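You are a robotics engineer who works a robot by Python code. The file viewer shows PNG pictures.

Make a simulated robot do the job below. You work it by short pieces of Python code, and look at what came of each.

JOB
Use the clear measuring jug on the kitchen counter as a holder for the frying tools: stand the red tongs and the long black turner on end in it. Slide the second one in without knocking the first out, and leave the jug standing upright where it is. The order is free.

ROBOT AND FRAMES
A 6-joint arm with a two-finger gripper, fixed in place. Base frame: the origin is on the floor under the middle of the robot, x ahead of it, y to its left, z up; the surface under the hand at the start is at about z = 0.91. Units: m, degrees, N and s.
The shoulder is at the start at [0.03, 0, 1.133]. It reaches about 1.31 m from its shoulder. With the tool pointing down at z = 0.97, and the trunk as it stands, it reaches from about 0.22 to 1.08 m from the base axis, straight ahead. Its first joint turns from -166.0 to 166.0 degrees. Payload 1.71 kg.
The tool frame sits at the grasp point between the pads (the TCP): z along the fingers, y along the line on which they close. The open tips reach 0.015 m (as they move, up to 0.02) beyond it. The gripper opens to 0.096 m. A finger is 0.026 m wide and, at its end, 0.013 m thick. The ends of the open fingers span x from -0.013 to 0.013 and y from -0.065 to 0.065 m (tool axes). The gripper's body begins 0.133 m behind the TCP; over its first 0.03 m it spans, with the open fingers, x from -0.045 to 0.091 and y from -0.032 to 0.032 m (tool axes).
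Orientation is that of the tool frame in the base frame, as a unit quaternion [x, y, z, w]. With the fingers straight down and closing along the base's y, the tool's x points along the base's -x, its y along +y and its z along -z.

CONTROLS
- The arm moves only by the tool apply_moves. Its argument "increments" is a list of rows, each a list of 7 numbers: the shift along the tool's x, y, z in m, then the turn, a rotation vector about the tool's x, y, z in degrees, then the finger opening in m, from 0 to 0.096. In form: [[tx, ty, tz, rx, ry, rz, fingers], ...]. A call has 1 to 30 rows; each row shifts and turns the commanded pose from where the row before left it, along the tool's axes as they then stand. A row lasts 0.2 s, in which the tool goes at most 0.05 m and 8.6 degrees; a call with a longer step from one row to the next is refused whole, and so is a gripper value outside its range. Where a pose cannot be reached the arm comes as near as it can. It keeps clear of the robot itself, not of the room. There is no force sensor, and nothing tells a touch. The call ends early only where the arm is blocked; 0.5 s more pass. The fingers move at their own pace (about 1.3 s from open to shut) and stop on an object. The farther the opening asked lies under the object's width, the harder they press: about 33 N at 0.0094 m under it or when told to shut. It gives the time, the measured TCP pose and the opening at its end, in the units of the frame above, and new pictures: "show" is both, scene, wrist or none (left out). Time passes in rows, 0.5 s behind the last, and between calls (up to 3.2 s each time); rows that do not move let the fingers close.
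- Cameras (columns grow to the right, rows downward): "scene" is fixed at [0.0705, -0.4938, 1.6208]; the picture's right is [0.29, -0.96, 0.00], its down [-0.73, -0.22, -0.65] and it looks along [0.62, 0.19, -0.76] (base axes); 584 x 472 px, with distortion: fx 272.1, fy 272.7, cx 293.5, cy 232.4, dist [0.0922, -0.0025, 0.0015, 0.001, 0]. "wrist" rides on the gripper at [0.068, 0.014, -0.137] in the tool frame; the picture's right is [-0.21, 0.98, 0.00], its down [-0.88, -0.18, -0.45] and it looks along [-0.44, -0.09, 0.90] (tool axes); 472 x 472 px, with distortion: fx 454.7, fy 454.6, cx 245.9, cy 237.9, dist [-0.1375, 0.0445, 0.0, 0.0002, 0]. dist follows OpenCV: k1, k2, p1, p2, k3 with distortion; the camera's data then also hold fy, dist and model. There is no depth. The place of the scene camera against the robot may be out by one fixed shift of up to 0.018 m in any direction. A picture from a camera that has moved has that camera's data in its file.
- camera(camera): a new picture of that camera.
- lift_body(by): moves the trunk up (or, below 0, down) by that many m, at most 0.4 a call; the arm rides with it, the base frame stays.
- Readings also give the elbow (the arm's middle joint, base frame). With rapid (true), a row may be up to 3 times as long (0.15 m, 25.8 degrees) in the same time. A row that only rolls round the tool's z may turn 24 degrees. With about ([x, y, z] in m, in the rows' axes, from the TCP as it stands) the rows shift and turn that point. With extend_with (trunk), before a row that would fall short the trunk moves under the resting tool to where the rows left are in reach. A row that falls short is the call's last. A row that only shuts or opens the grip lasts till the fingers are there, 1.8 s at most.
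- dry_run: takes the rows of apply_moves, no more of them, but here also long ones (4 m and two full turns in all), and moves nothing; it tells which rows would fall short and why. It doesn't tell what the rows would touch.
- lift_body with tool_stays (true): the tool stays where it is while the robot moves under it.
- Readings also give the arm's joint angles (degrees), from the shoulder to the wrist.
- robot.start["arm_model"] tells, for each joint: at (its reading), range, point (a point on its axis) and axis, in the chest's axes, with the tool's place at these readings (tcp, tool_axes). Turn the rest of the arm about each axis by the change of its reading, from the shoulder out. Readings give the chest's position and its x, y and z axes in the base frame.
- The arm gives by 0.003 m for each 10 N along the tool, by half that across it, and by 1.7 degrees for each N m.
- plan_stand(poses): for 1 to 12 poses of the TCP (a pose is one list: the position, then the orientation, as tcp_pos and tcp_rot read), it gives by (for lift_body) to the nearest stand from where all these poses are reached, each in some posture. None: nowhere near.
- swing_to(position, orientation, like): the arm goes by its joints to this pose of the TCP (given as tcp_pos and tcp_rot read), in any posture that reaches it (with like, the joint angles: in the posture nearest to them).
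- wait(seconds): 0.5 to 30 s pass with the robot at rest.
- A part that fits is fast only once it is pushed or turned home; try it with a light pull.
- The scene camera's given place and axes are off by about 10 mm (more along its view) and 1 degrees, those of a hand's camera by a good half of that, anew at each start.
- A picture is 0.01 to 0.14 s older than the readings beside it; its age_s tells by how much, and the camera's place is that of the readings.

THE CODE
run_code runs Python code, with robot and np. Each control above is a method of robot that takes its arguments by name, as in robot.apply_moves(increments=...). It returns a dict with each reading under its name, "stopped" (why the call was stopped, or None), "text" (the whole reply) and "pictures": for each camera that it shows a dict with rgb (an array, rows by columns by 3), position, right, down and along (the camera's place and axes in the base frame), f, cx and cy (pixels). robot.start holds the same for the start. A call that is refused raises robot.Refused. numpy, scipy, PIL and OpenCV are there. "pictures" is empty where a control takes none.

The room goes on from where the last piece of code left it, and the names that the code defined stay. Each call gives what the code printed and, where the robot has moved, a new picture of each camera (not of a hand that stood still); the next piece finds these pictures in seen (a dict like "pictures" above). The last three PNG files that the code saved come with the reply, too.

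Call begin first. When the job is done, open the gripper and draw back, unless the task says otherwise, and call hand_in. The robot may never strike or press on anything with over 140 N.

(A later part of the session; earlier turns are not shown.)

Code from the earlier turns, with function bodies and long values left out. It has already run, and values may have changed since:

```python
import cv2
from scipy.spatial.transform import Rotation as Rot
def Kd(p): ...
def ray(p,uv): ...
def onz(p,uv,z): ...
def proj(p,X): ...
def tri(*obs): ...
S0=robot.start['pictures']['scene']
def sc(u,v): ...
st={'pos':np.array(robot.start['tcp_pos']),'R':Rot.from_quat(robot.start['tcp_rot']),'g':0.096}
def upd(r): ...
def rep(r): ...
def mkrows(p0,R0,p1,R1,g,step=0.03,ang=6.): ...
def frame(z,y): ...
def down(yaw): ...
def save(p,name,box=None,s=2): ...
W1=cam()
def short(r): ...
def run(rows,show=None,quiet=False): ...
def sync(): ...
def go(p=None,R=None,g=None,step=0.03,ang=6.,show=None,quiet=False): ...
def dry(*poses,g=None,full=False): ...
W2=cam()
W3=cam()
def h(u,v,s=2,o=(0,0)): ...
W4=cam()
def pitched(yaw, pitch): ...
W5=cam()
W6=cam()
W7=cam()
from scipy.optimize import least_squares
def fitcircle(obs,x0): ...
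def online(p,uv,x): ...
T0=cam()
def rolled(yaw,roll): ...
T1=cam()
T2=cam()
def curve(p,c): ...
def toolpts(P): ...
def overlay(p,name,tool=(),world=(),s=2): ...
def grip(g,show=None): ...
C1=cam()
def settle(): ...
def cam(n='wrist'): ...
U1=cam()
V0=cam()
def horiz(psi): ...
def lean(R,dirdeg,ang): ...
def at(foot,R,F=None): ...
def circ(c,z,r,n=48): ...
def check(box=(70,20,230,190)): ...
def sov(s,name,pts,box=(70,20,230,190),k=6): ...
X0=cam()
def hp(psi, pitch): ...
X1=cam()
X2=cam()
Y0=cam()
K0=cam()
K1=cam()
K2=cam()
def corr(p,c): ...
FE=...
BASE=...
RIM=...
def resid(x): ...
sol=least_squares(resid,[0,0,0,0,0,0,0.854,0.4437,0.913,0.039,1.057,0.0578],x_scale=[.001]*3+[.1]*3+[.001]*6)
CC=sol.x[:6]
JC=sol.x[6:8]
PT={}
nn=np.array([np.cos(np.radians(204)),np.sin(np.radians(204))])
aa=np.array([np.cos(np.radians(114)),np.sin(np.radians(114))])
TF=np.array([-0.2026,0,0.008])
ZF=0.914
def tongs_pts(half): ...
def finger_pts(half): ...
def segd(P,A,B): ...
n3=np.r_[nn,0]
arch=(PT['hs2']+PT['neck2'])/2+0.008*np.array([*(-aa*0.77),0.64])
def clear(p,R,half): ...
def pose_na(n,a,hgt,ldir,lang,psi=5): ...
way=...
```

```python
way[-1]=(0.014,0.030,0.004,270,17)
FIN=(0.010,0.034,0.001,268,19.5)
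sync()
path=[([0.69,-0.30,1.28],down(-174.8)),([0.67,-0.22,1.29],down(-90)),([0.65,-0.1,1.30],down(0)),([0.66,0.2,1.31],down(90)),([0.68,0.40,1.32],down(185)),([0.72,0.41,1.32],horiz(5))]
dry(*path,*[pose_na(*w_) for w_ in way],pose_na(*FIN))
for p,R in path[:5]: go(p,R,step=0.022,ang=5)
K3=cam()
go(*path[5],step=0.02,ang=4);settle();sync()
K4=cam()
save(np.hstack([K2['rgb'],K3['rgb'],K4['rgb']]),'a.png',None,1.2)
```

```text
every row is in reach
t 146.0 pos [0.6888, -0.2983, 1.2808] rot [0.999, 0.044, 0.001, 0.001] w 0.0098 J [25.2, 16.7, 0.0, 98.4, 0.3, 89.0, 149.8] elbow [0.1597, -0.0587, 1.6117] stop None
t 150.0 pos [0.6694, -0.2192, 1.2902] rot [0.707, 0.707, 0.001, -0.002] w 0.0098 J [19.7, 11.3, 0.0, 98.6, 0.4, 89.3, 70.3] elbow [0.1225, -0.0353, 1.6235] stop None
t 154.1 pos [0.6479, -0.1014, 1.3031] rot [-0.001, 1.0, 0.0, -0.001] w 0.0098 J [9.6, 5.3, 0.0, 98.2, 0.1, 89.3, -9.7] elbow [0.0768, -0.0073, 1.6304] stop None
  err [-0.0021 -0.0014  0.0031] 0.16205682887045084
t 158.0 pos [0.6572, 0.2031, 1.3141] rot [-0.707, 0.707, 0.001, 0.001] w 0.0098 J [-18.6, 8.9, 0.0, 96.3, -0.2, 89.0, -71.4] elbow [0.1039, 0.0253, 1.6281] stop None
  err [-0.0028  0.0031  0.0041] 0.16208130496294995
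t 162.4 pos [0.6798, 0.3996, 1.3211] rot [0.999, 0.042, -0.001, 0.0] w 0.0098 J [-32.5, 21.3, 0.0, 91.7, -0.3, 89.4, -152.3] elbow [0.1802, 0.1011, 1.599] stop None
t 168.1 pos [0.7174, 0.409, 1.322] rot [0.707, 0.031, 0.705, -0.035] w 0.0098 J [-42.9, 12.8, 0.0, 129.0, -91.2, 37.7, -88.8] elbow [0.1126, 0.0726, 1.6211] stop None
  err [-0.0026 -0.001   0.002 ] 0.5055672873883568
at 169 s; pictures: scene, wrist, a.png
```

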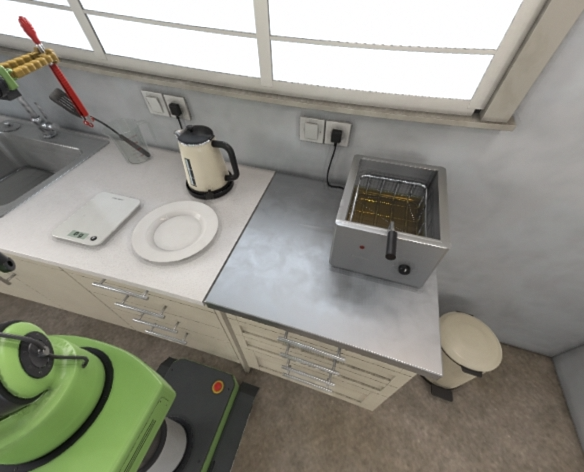

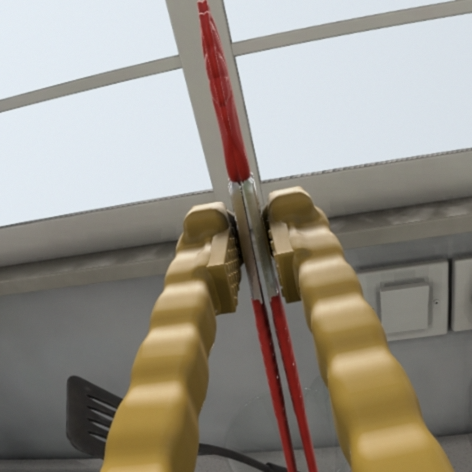

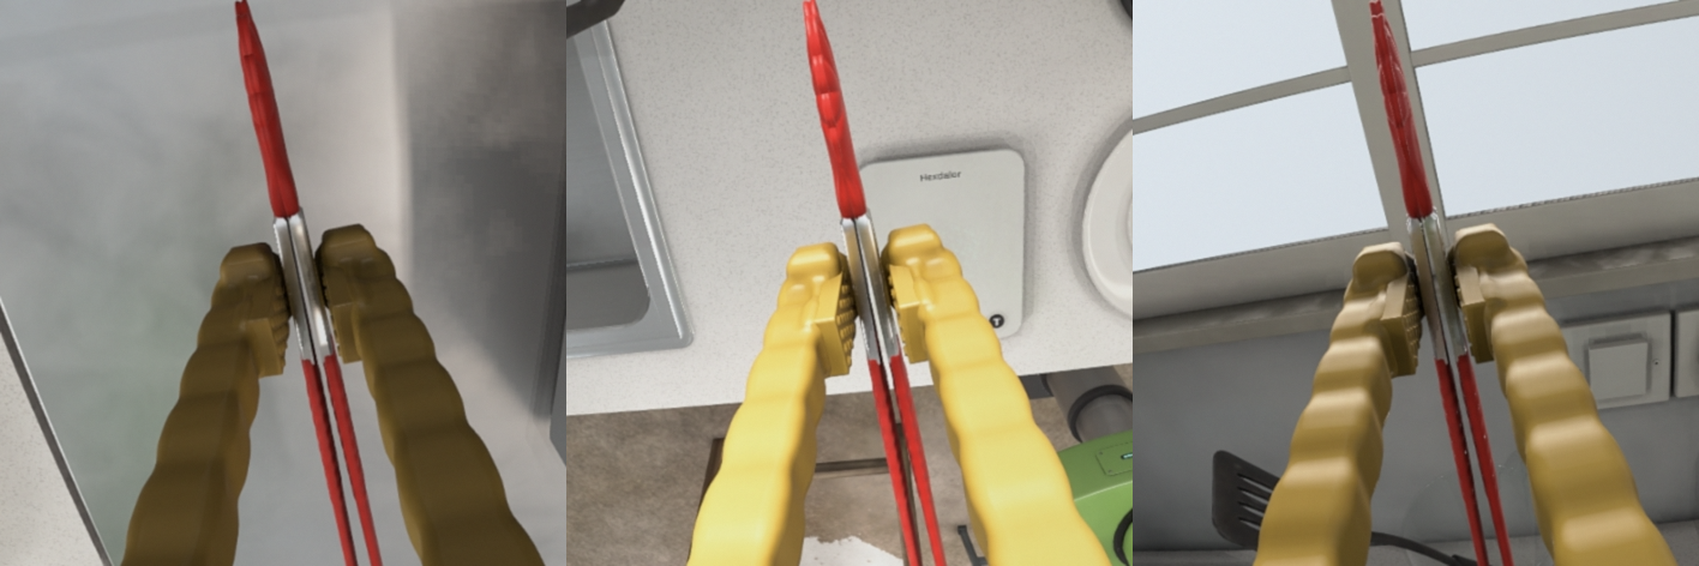

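```python
def na(P): return np.array([(P[:2]-JC)@nn,(P[:2]-JC)@aa,P[2]-ZF])
def goto_way(w_,step=0.006,ang=1.5):
    p,R=pose_na(*w_)
    go(p,R,step=step,ang=ang,quiet=True);settle()
    e=toolpts(TF)-(p+R.apply(TF))
    print(w_,'foot',na(toolpts(TF)),'err',e,'clear',clear(st['mpos'],st['mR'],0.006))
    sync()
goto_way(way[0],0.015)
s0=cam('scene')
goto_way(way[1],0.008)
s1=cam('scene')
save(np.hstack([x['rgb'][20:180,45:175] for x in (s0,s1)]),'b.png',None,6)
```

```text
(0.022, -0.005, 0.18, 0, 0) foot [ 0.0205 -0.0039  0.1788] err [ 0.0009  0.0016 -0.0012] clear [ 63.1  50.6 195.  225.3]
  err [-0.0016  0.0007  0.0027] 0.4582548137100368
(0.026, -0.005, 0.11, 0, 0) foot [ 0.0272 -0.0042  0.113 ] err [-0.0014  0.0002  0.003 ] clear [ 29.8  11.7 139.3 159.5]
at 174 s; pictures: scene, wrist, b.png
```

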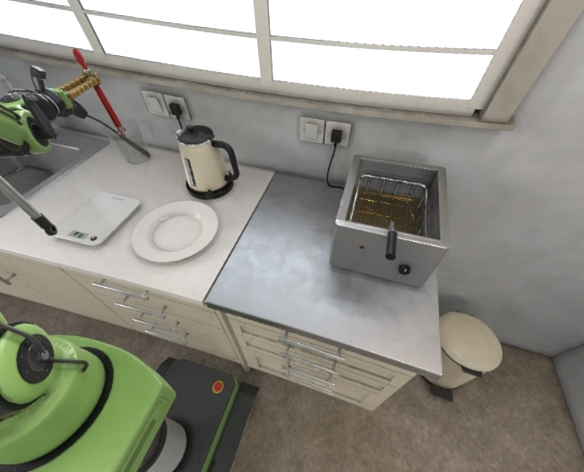

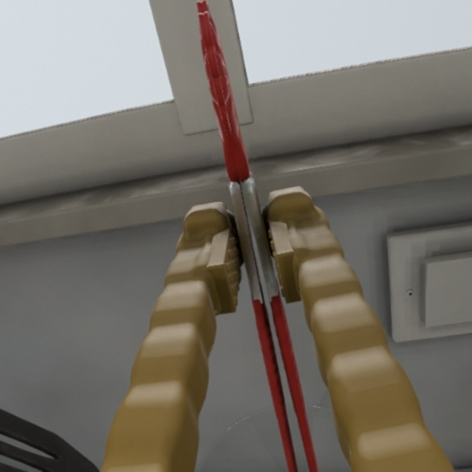

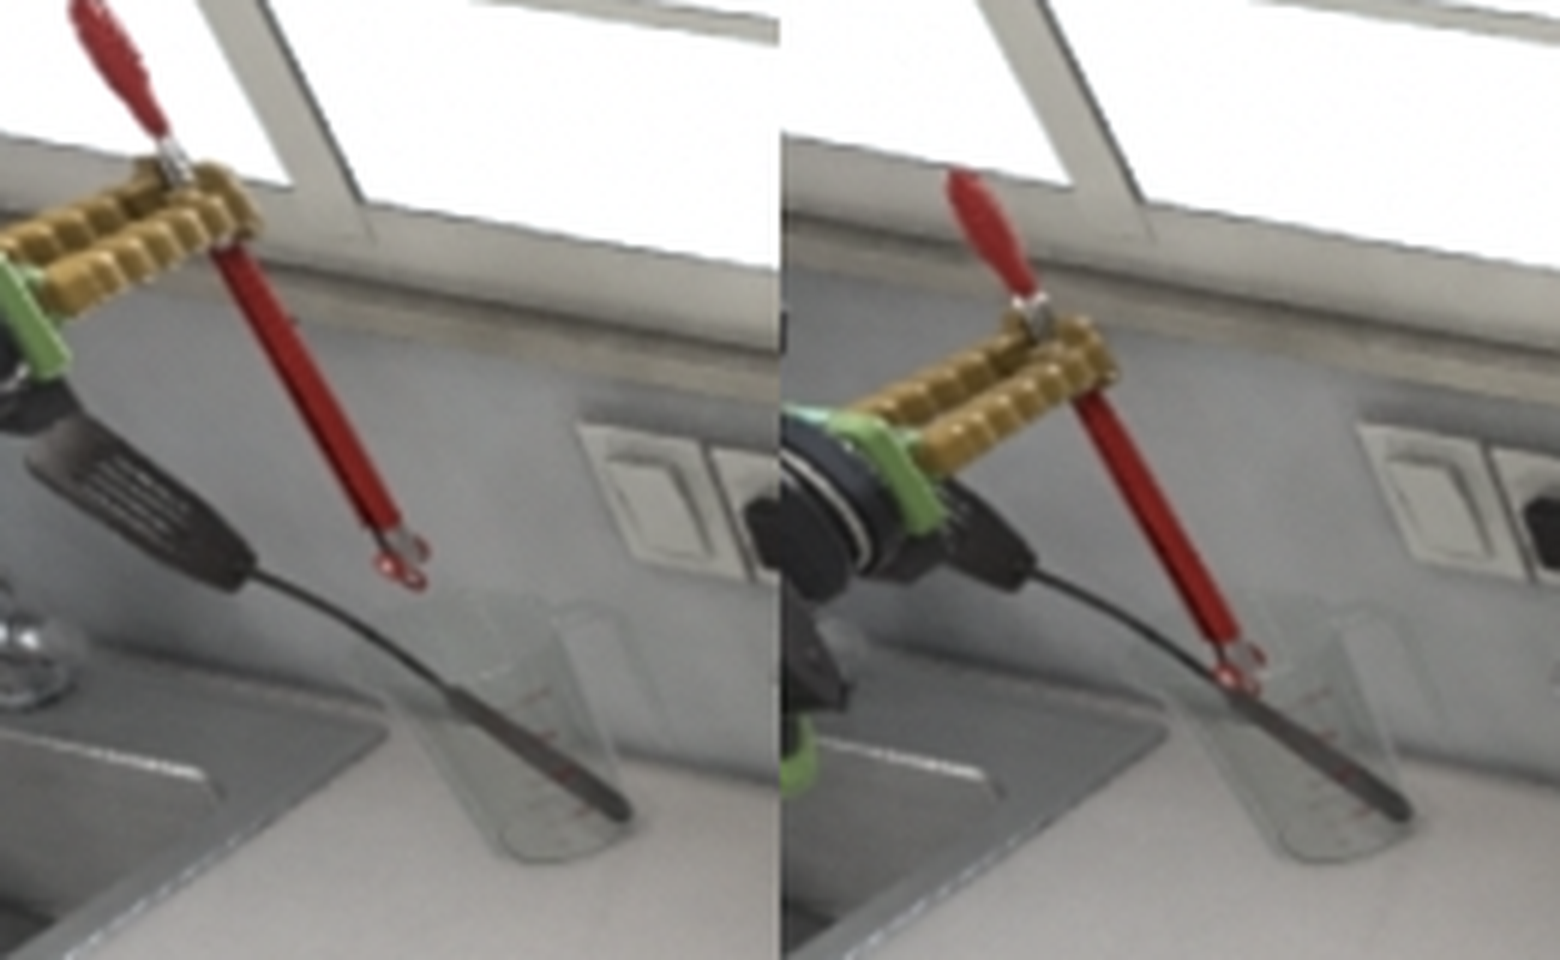

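```python
scs=[];ims=[]
for w_ in way[2:5]:
    goto_way(w_,0.005,1.0);scs.append(cam('scene')['rgb']);ims.append(cam()['rgb'])
save(np.hstack([x[80:175,75:165] for x in scs]),'b.png',None,6)
save(np.hstack(ims),'a.png',None,1.2)
```

```text
(0.03, -0.002, 0.07, 280, 2) foot [ 0.0318 -0.0027  0.0697] err [-0.0014 -0.0014 -0.0003] clear [ 14.3   4.4 111.3 115.5]
  err [ 0.0018  0.0004 -0.0026] 0.23042036862022575
(0.03, 0.004, 0.04, 285, 5) foot [0.0276 0.0039 0.0378] err [ 0.0022  0.0008 -0.0022] clear [ 6.   6.7 89.7 81.6]
(0.027, 0.012, 0.02, 285, 9) foot [0.0271 0.0116 0.0202] err [ 0.     -0.0004  0.0002] clear [ 9.9  5.6 79.8 60.6]
at 181 s; pictures: scene, wrist, b.png, a.png
```

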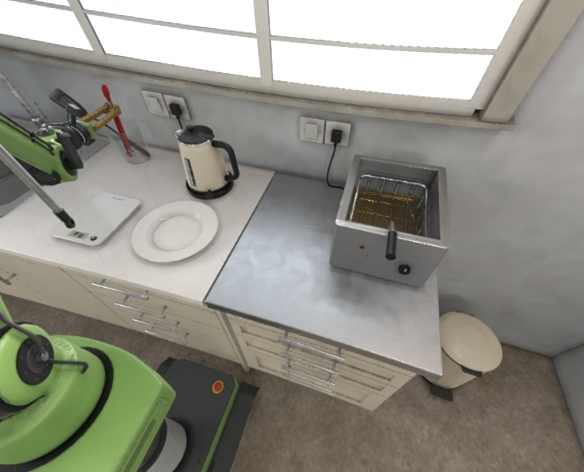

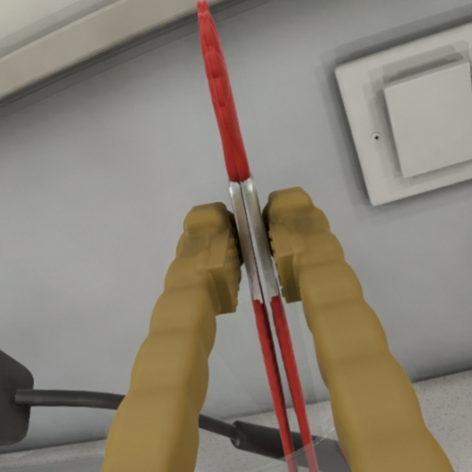

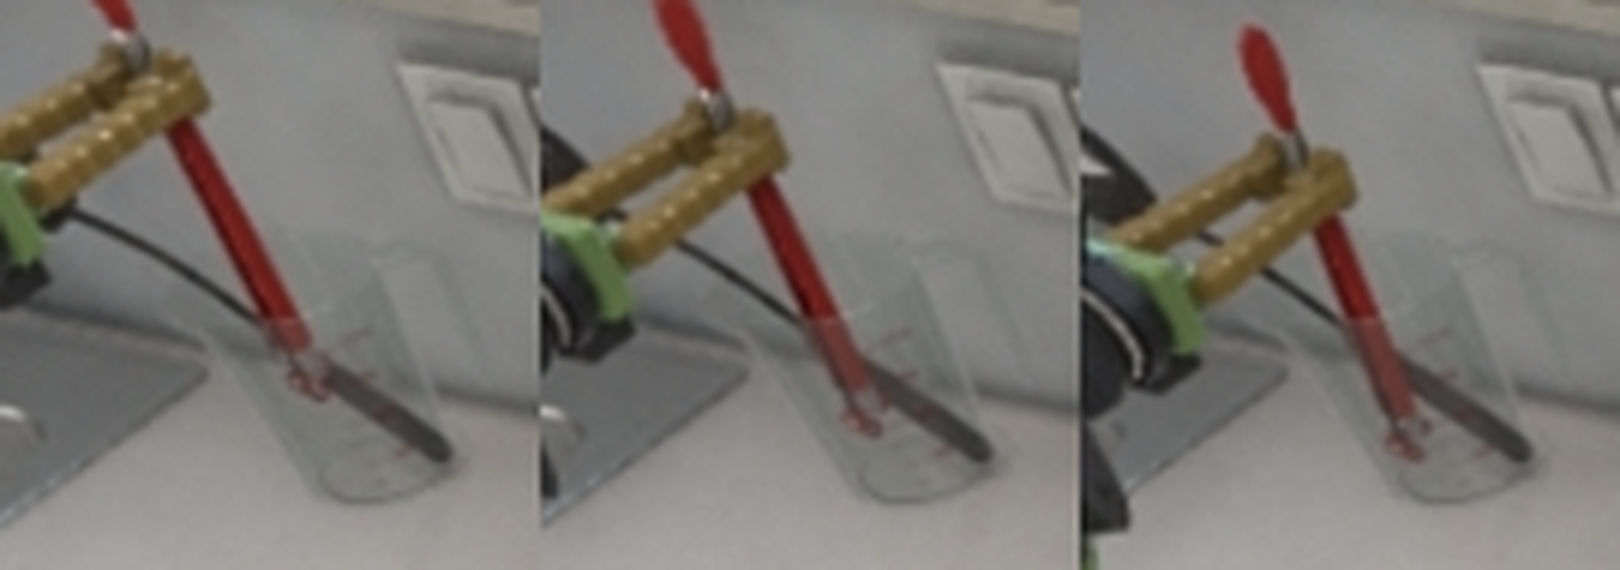

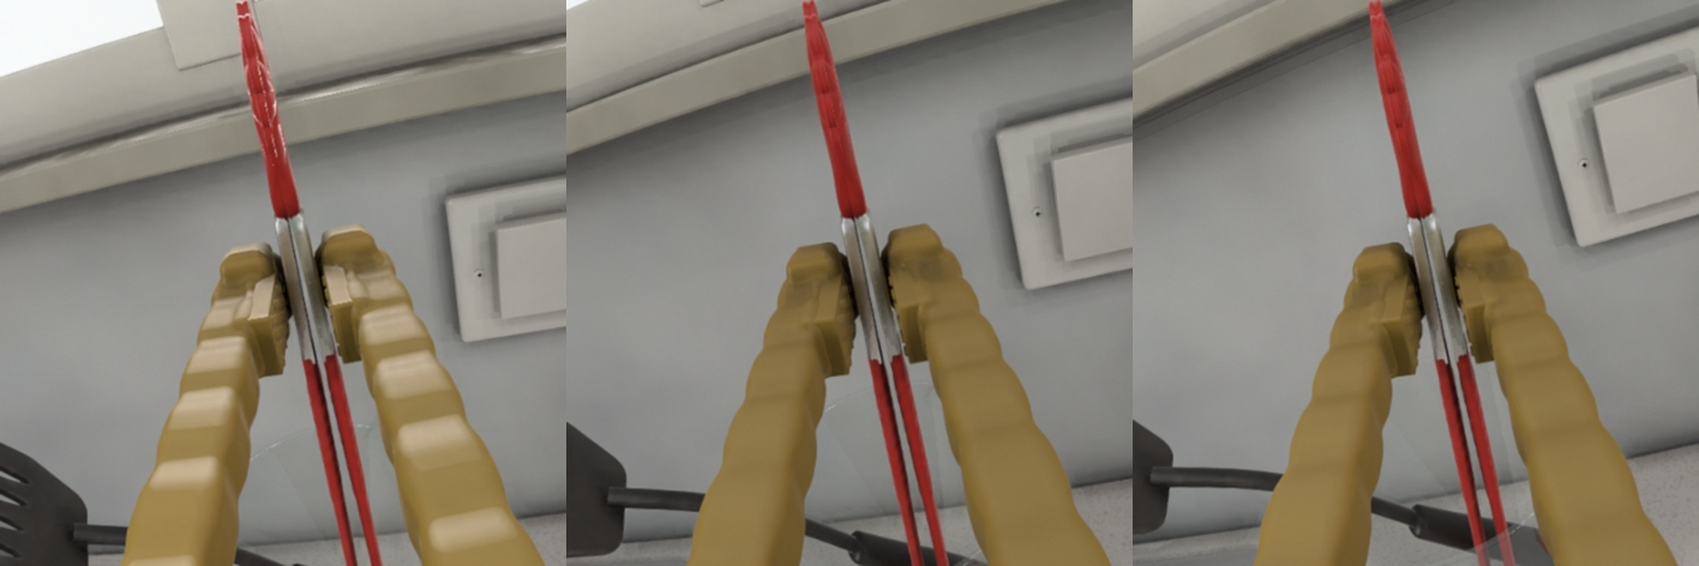

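```python
scs=[];ims=[]
for w_ in way[5:]+[FIN]:
    goto_way(w_,0.004,1.0);scs.append(cam('scene')['rgb']);ims.append(cam()['rgb'])
save(np.hstack([x[80:175,85:175] for x in scs]),'b.png',None,6)
save(np.hstack(ims),'a.png',None,1.2)
```

```text
(0.022, 0.02, 0.008, 278, 13) foot [0.0225 0.0213 0.0098] err [-0.001   0.001   0.0018] clear [ 8.7  3.9 74.5 46. ]
(0.014, 0.03, 0.004, 270, 17) foot [0.0133 0.03   0.0046] err [0.0006 0.0003 0.0006] clear [ 4.   3.9 72.4 35.8]
(0.01, 0.034, 0.001, 268, 19.5) foot [0.011  0.033  0.0013] err [-0.0005 -0.0013  0.0003] clear [ 4.7  2.6 72.6 29.7]
at 186 s; pictures: scene, wrist, b.png, a.png
```

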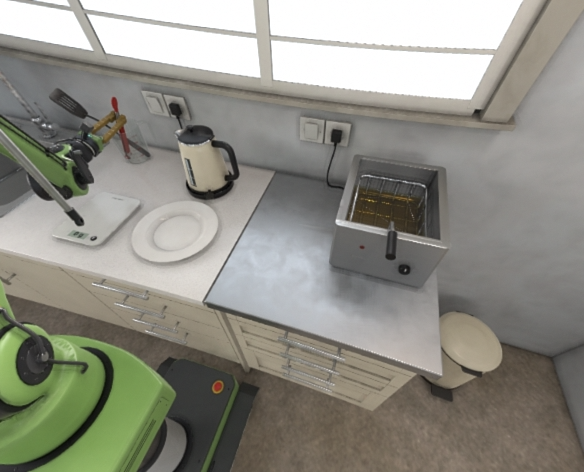

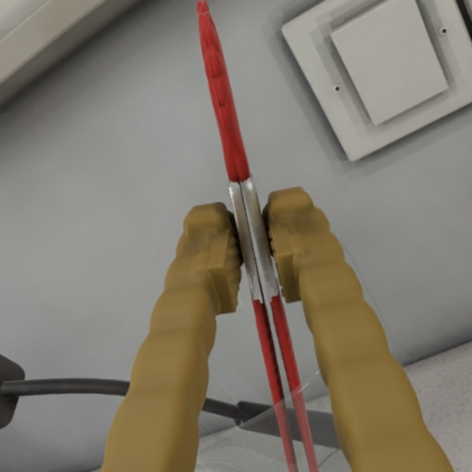

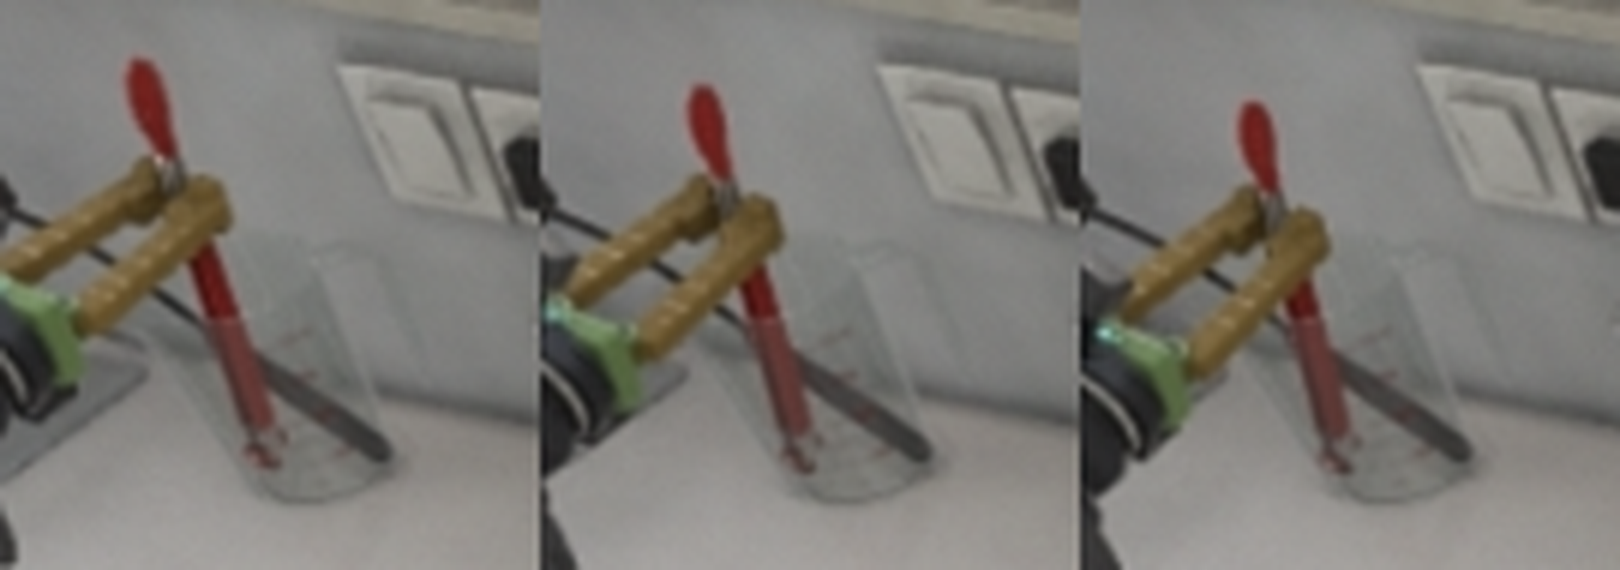

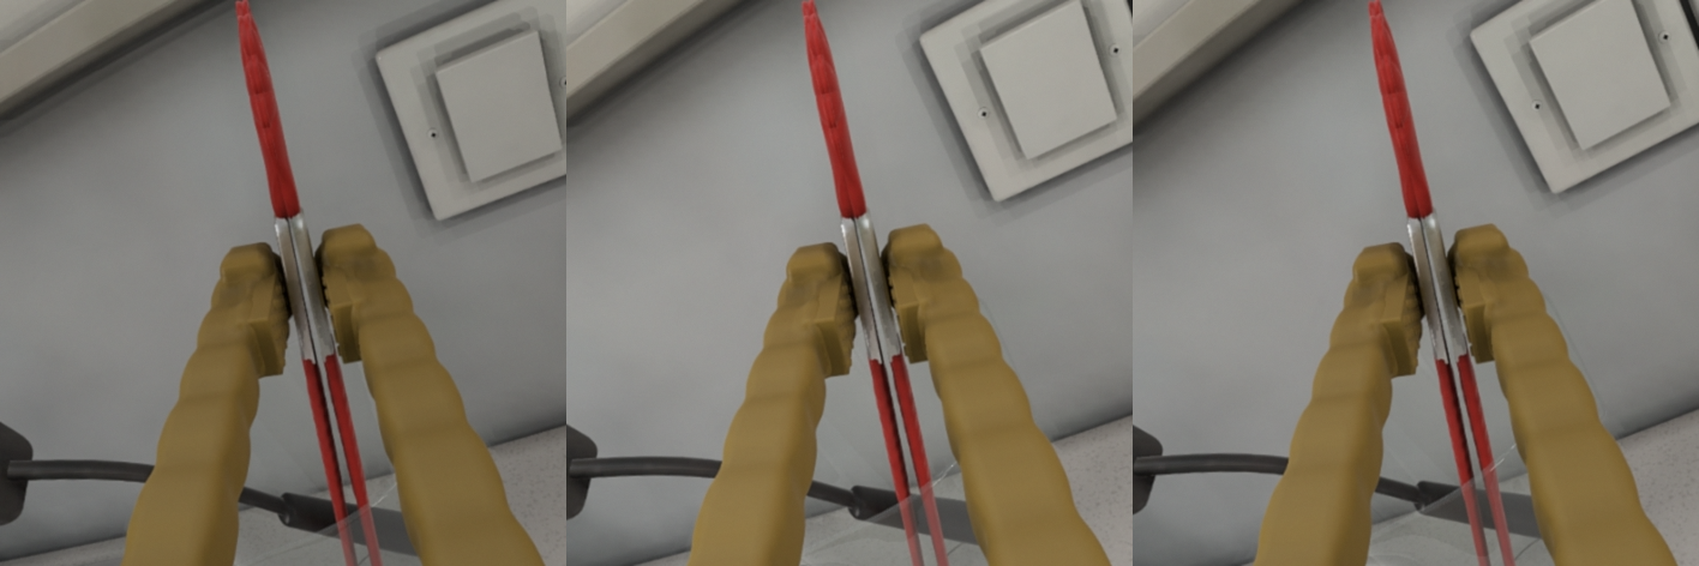

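```python
scs=[];ims=[]
for g in (0.018,0.03,0.042):
    grip(g);settle();scs.append(cam('scene')['rgb']);ims.append(cam()['rgb'])
save(np.hstack([x[80:175,85:175] for x in scs]),'b.png',None,6)
save(np.hstack(ims),'a.png',None,1.2)
```

```text
t 187.4 pos [0.8211, 0.4009, 1.1059] rot [0.687, -0.088, 0.706, -0.149] w 0.0167 J [-36.1, 41.0, 0.0, 151.6, -96.2, 31.6, -65.6] elbow [0.2943, 0.1918, 1.5093] stop None
t 189.1 pos [0.8215, 0.4009, 1.1057] rot [0.684, -0.088, 0.708, -0.151] w 0.0313 J [-36.1, 41.3, 0.0, 151.8, -97.0, 31.5, -64.8] elbow [0.2988, 0.1948, 1.5052] stop None
t 190.3 pos [0.8207, 0.401, 1.1059] rot [0.685, -0.087, 0.708, -0.151] w 0.0422 J [-36.1, 41.1, 0.0, 151.8, -96.8, 31.6, -64.9] elbow [0.2916, 0.1944, 1.5071] stop None
at 191 s; pictures: scene, wrist, b.png, a.png
```

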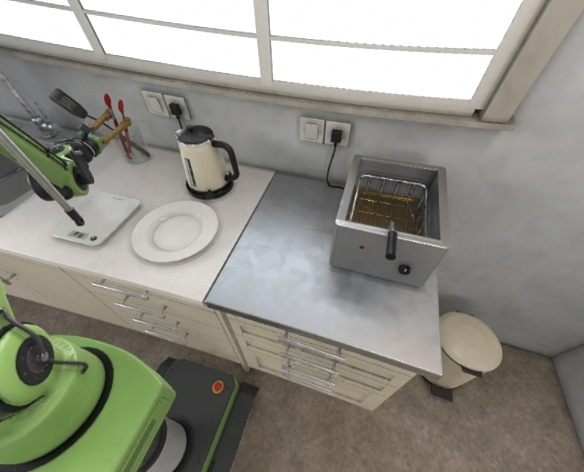

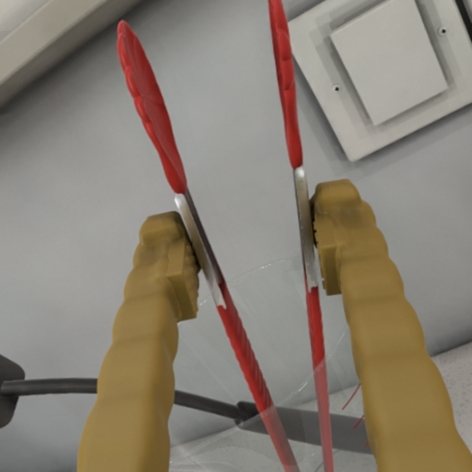

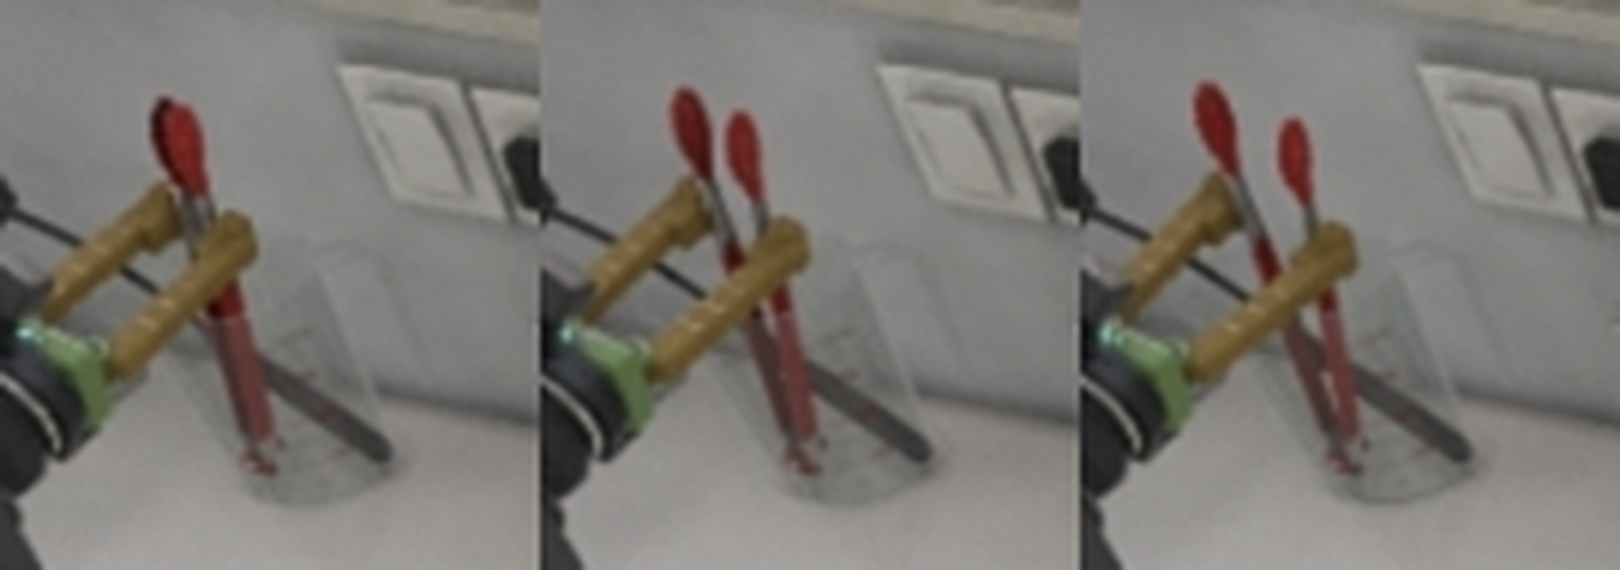

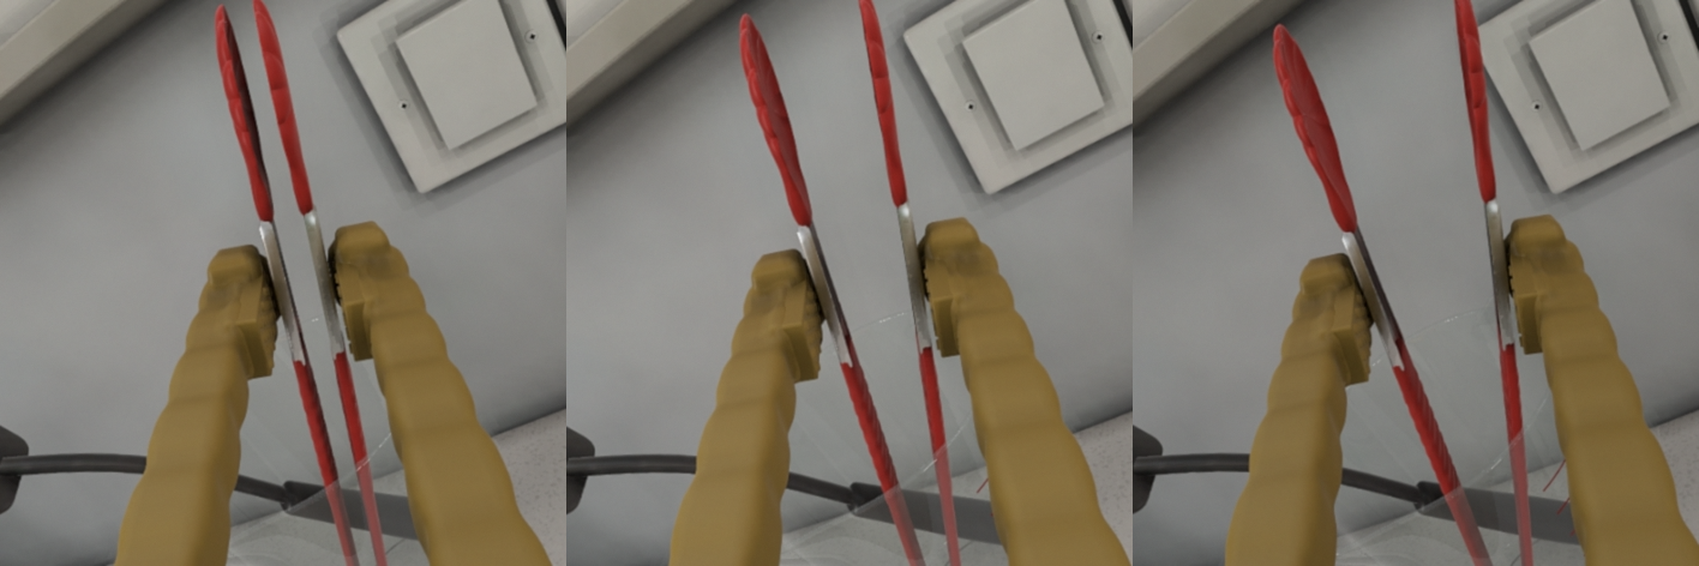

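```python
scs=[];ims=[]
for g in (0.05,0.056,0.063):
    grip(g);settle();scs.append(cam('scene')['rgb']);ims.append(cam()['rgb'])
save(np.hstack([x[80:175,85:175] for x in scs]),'b.png',None,6)
save(np.hstack(ims),'a.png',None,1.2)
```

```text
t 191.4 pos [0.8209, 0.401, 1.1056] rot [0.685, -0.088, 0.707, -0.151] w 0.0505 J [-36.1, 41.2, 0.0, 151.8, -96.7, 31.5, -65.0] elbow [0.2916, 0.1944, 1.5071] stop None
t 192.7 pos [0.8207, 0.4023, 1.1056] rot [0.685, -0.089, 0.707, -0.15] w 0.0559 J [-36.1, 41.1, 0.0, 151.7, -96.6, 31.5, -65.1] elbow [0.2916, 0.1944, 1.5071] stop None
t 193.7 pos [0.8211, 0.4006, 1.1046] rot [0.686, -0.087, 0.706, -0.151] w 0.0629 J [-36.0, 41.1, 0.0, 151.7, -96.5, 31.4, -65.1] elbow [0.2916, 0.1944, 1.5071] stop None
at 194 s; pictures: scene, wrist, b.png, a.png
```

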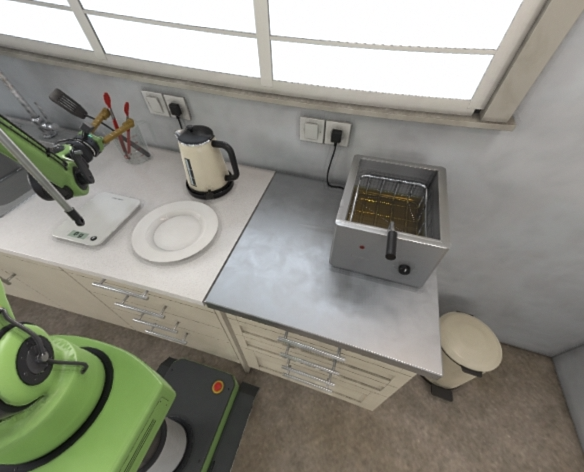

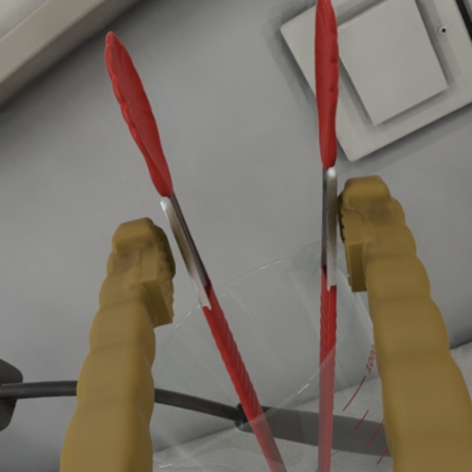

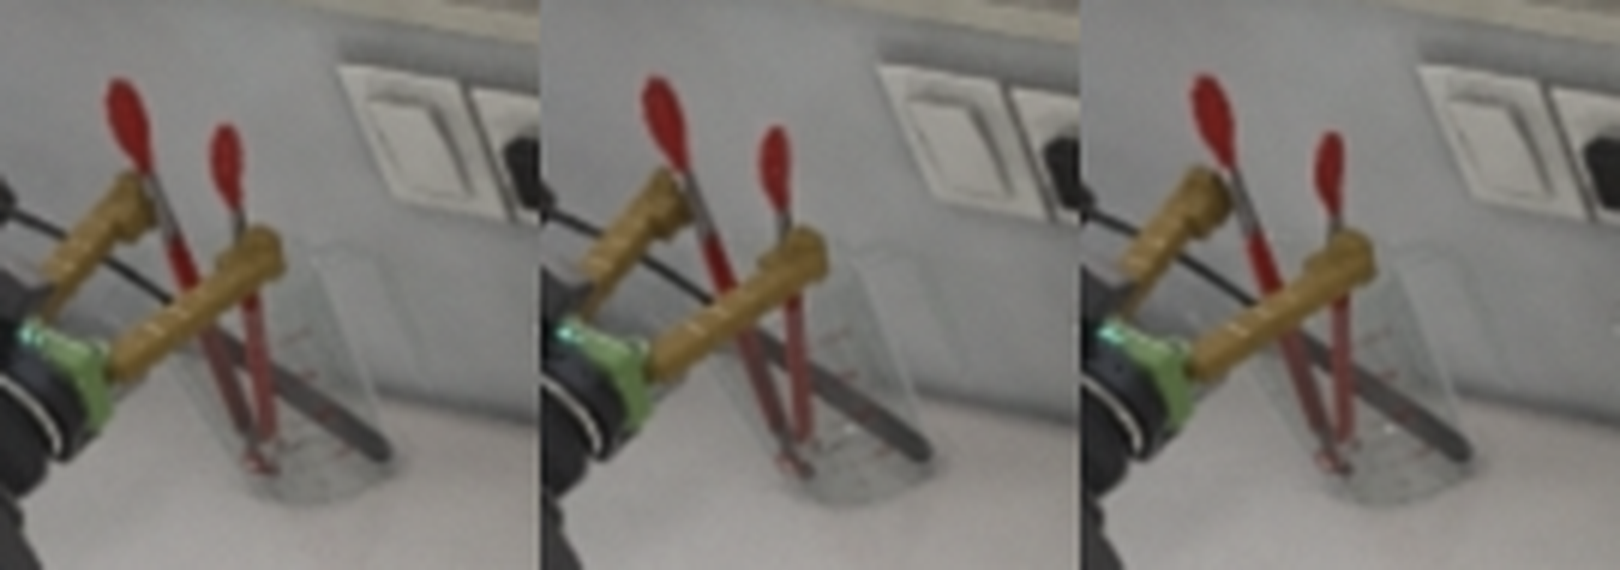

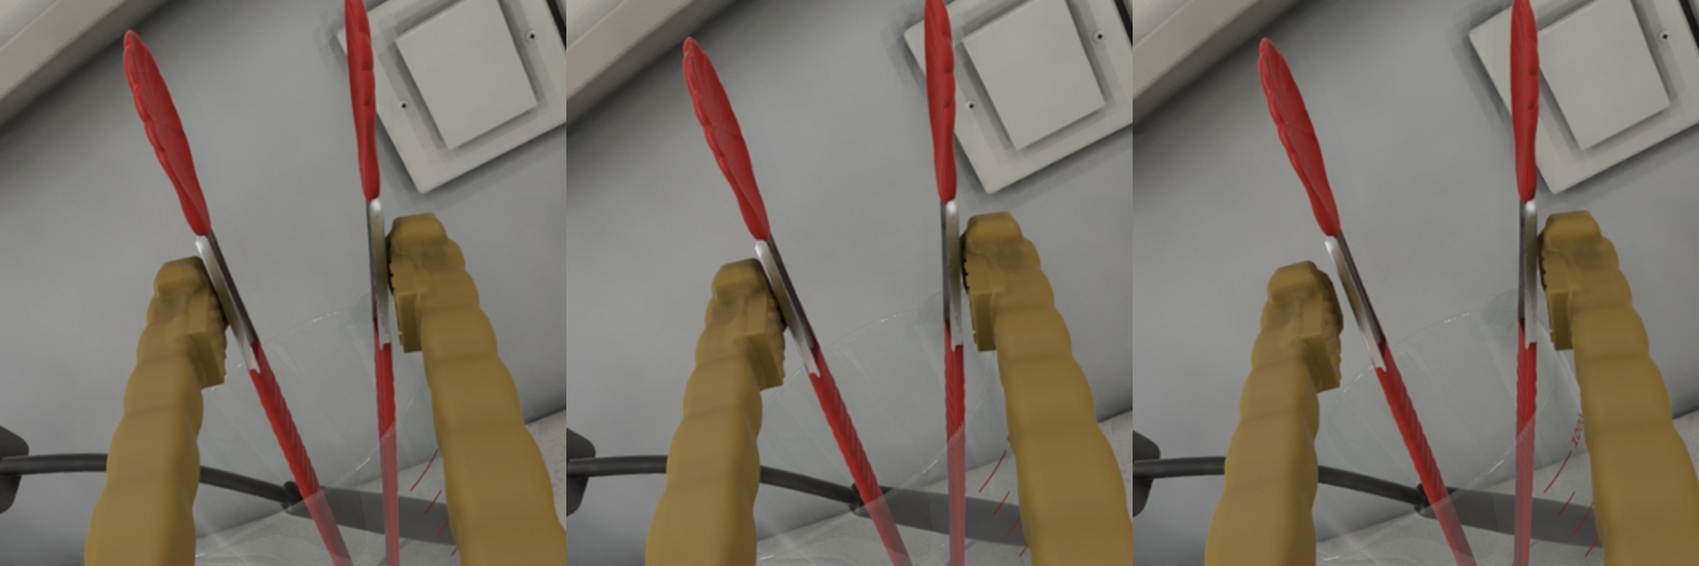

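```python
scs=[];ims=[]
for g in (0.072,0.082,0.094):
    grip(g);settle();scs.append(cam('scene')['rgb']);ims.append(cam()['rgb'])
save(np.hstack([x[80:175,85:175] for x in scs]),'b.png',None,6)
save(np.hstack(ims),'a.png',None,1.2)
```

```text
t 195.0 pos [0.8205, 0.4022, 1.1056] rot [0.686, -0.087, 0.706, -0.151] w 0.072 J [-36.1, 41.1, 0.0, 151.7, -96.4, 31.5, -65.2] elbow [0.2916, 0.1944, 1.5071] stop None
t 196.1 pos [0.8207, 0.4027, 1.1057] rot [0.687, -0.089, 0.706, -0.151] w 0.0821 J [-36.1, 41.0, 0.0, 151.7, -96.3, 31.5, -65.3] elbow [0.2952, 0.195, 1.5102] stop None
t 197.7 pos [0.8208, 0.4017, 1.1063] rot [0.687, -0.089, 0.705, -0.151] w 0.0939 J [-36.1, 41.0, 0.0, 151.6, -96.2, 31.4, -65.4] elbow [0.2962, 0.1933, 1.5128] stop None
at 198 s; pictures: scene, wrist, b.png, a.png
```

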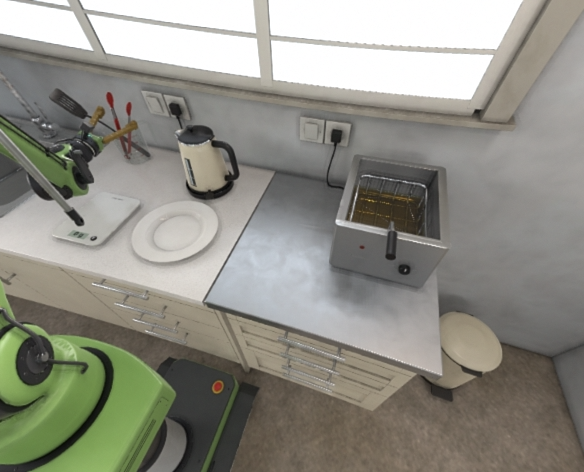

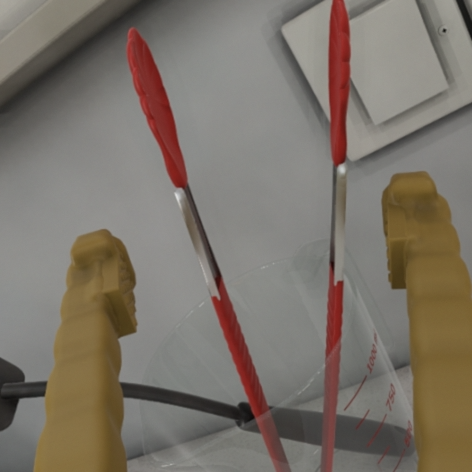

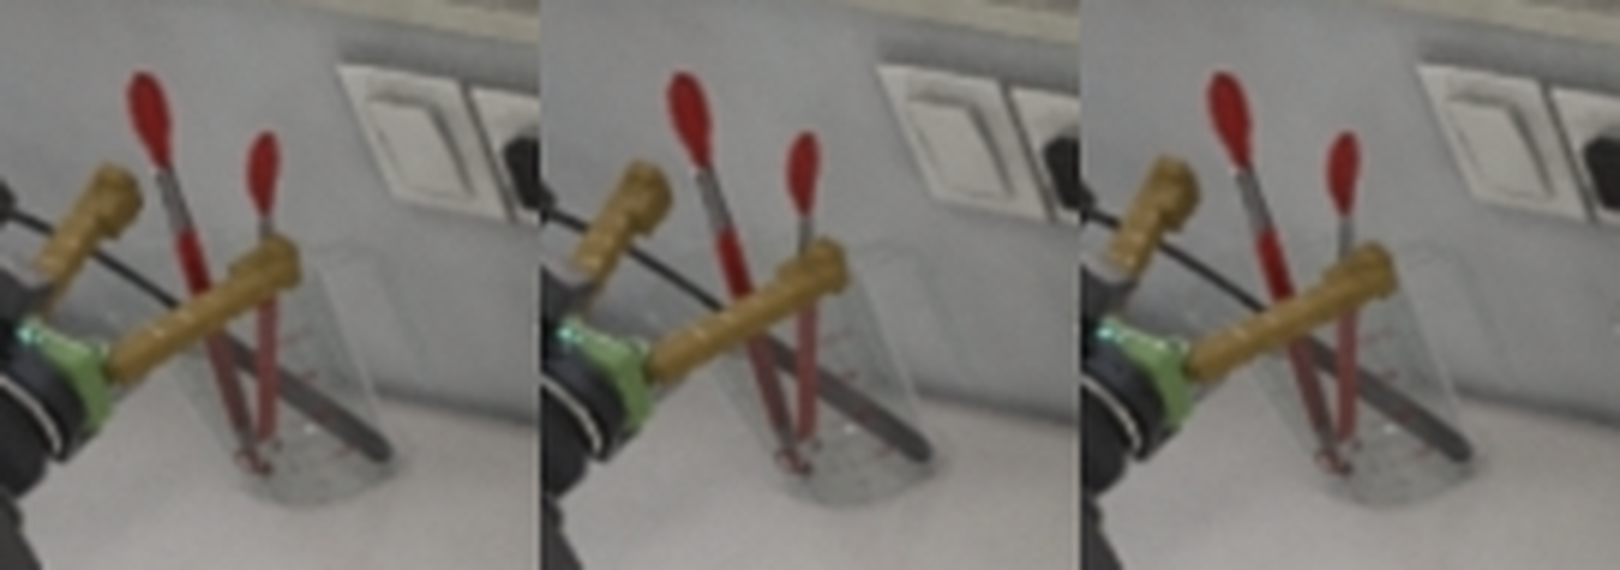

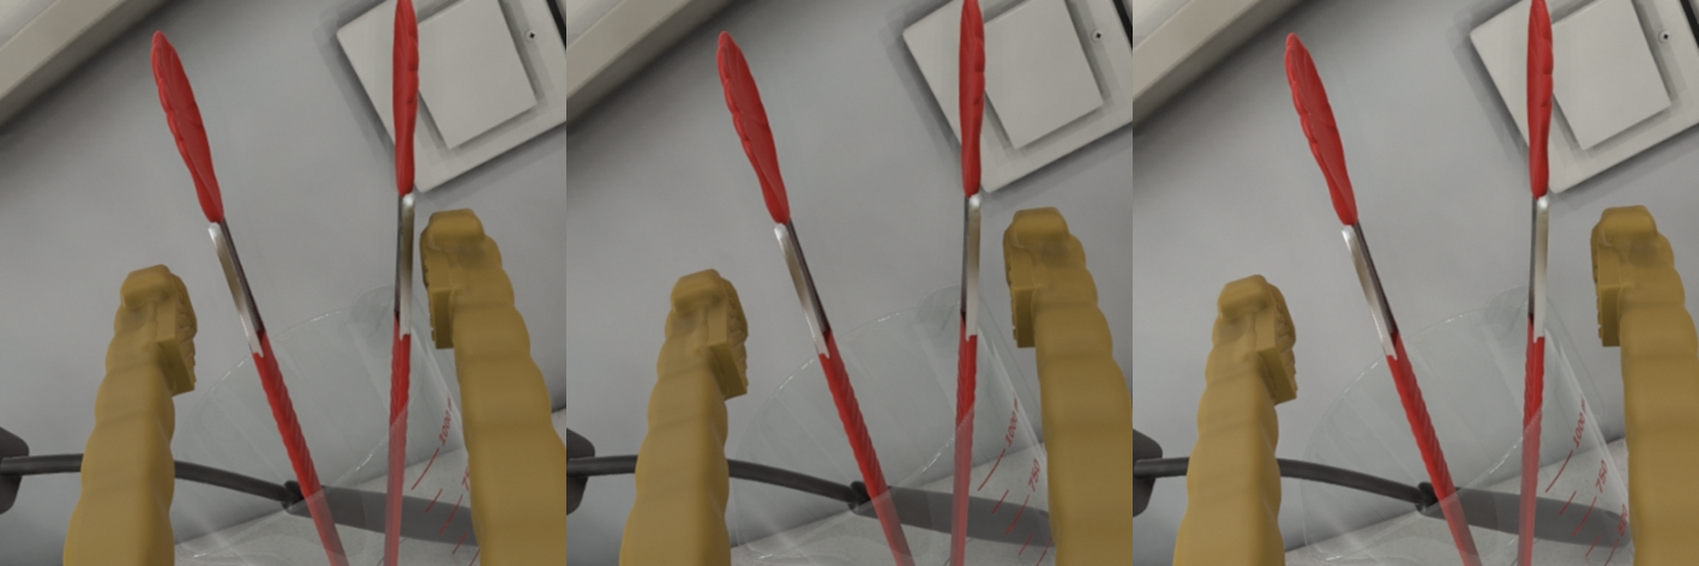

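```python
sync()
zb=st['R'].apply([0,0,1.]);zb[2]=0
go(st['pos']-0.04*zb+[0,0,0.004],step=0.008)
go(st['pos']-0.08*zb+[0,0,0.02],step=0.015)
go([0.66,0.44,1.17],horiz(5),g=0.096,step=0.015,ang=4);settle();sync()
Z0=cam();sA_=cam('scene')
upd(robot.wait(seconds=10))
Z0b=cam();sB_=cam('scene')
print('change',np.abs(cv2.GaussianBlur(Z0['rgb'],(5,5),0).astype(int)-cv2.GaussianBlur(Z0b['rgb'],(5,5),0)).max())
save(Z0b,'a.png')
go([0.69,0.42,1.28],hp(12,28),step=0.02,ang=4);settle();sync()
Z1=cam();save(Z1,'b.png')
save(np.hstack([S0['rgb'][70:185,40:175],cam('scene')['rgb'][70:185,40:175]]),'c.png',None,6)
```

```text
t 199.8 pos [0.7822, 0.3989, 1.1087] rot [0.687, -0.087, 0.705, -0.15] w 0.0939 J [-38.0, 38.8, 0.0, 154.2, -95.9, 33.4, -65.7] elbow [0.2774, 0.1953, 1.5213] stop None
t 201.5 pos [0.7008, 0.3942, 1.1297] rot [0.687, -0.087, 0.705, -0.15] w 0.0939 J [-42.9, 32.9, 0.0, 157.5, -95.2, 38.2, -66.6] elbow [0.2298, 0.184, 1.5525] stop None
t 203.3 pos [0.6598, 0.443, 1.169] rot [0.705, 0.028, 0.708, -0.027] w 0.0939 J [-49.6, 27.4, 0.0, 150.7, -91.6, 45.1, -89.1] elbow [0.1762, 0.1745, 1.5794] stop None
  err [-0.0002  0.003  -0.001 ] 0.5993980924183103
change 12
t 215.9 pos [0.6907, 0.4169, 1.2792] rot [0.853, 0.092, 0.511, -0.055] w 0.0939 J [-41.3, 6.8, 0.0, 119.0, -43.5, 39.2, -129.5] elbow [0.0728, 0.0416, 1.6304] stop None
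  err [ 0.0007 -0.0031 -0.0008] 0.34125915537557283
at 216 s; pictures: scene, wrist, a.png, b.png, c.png
```

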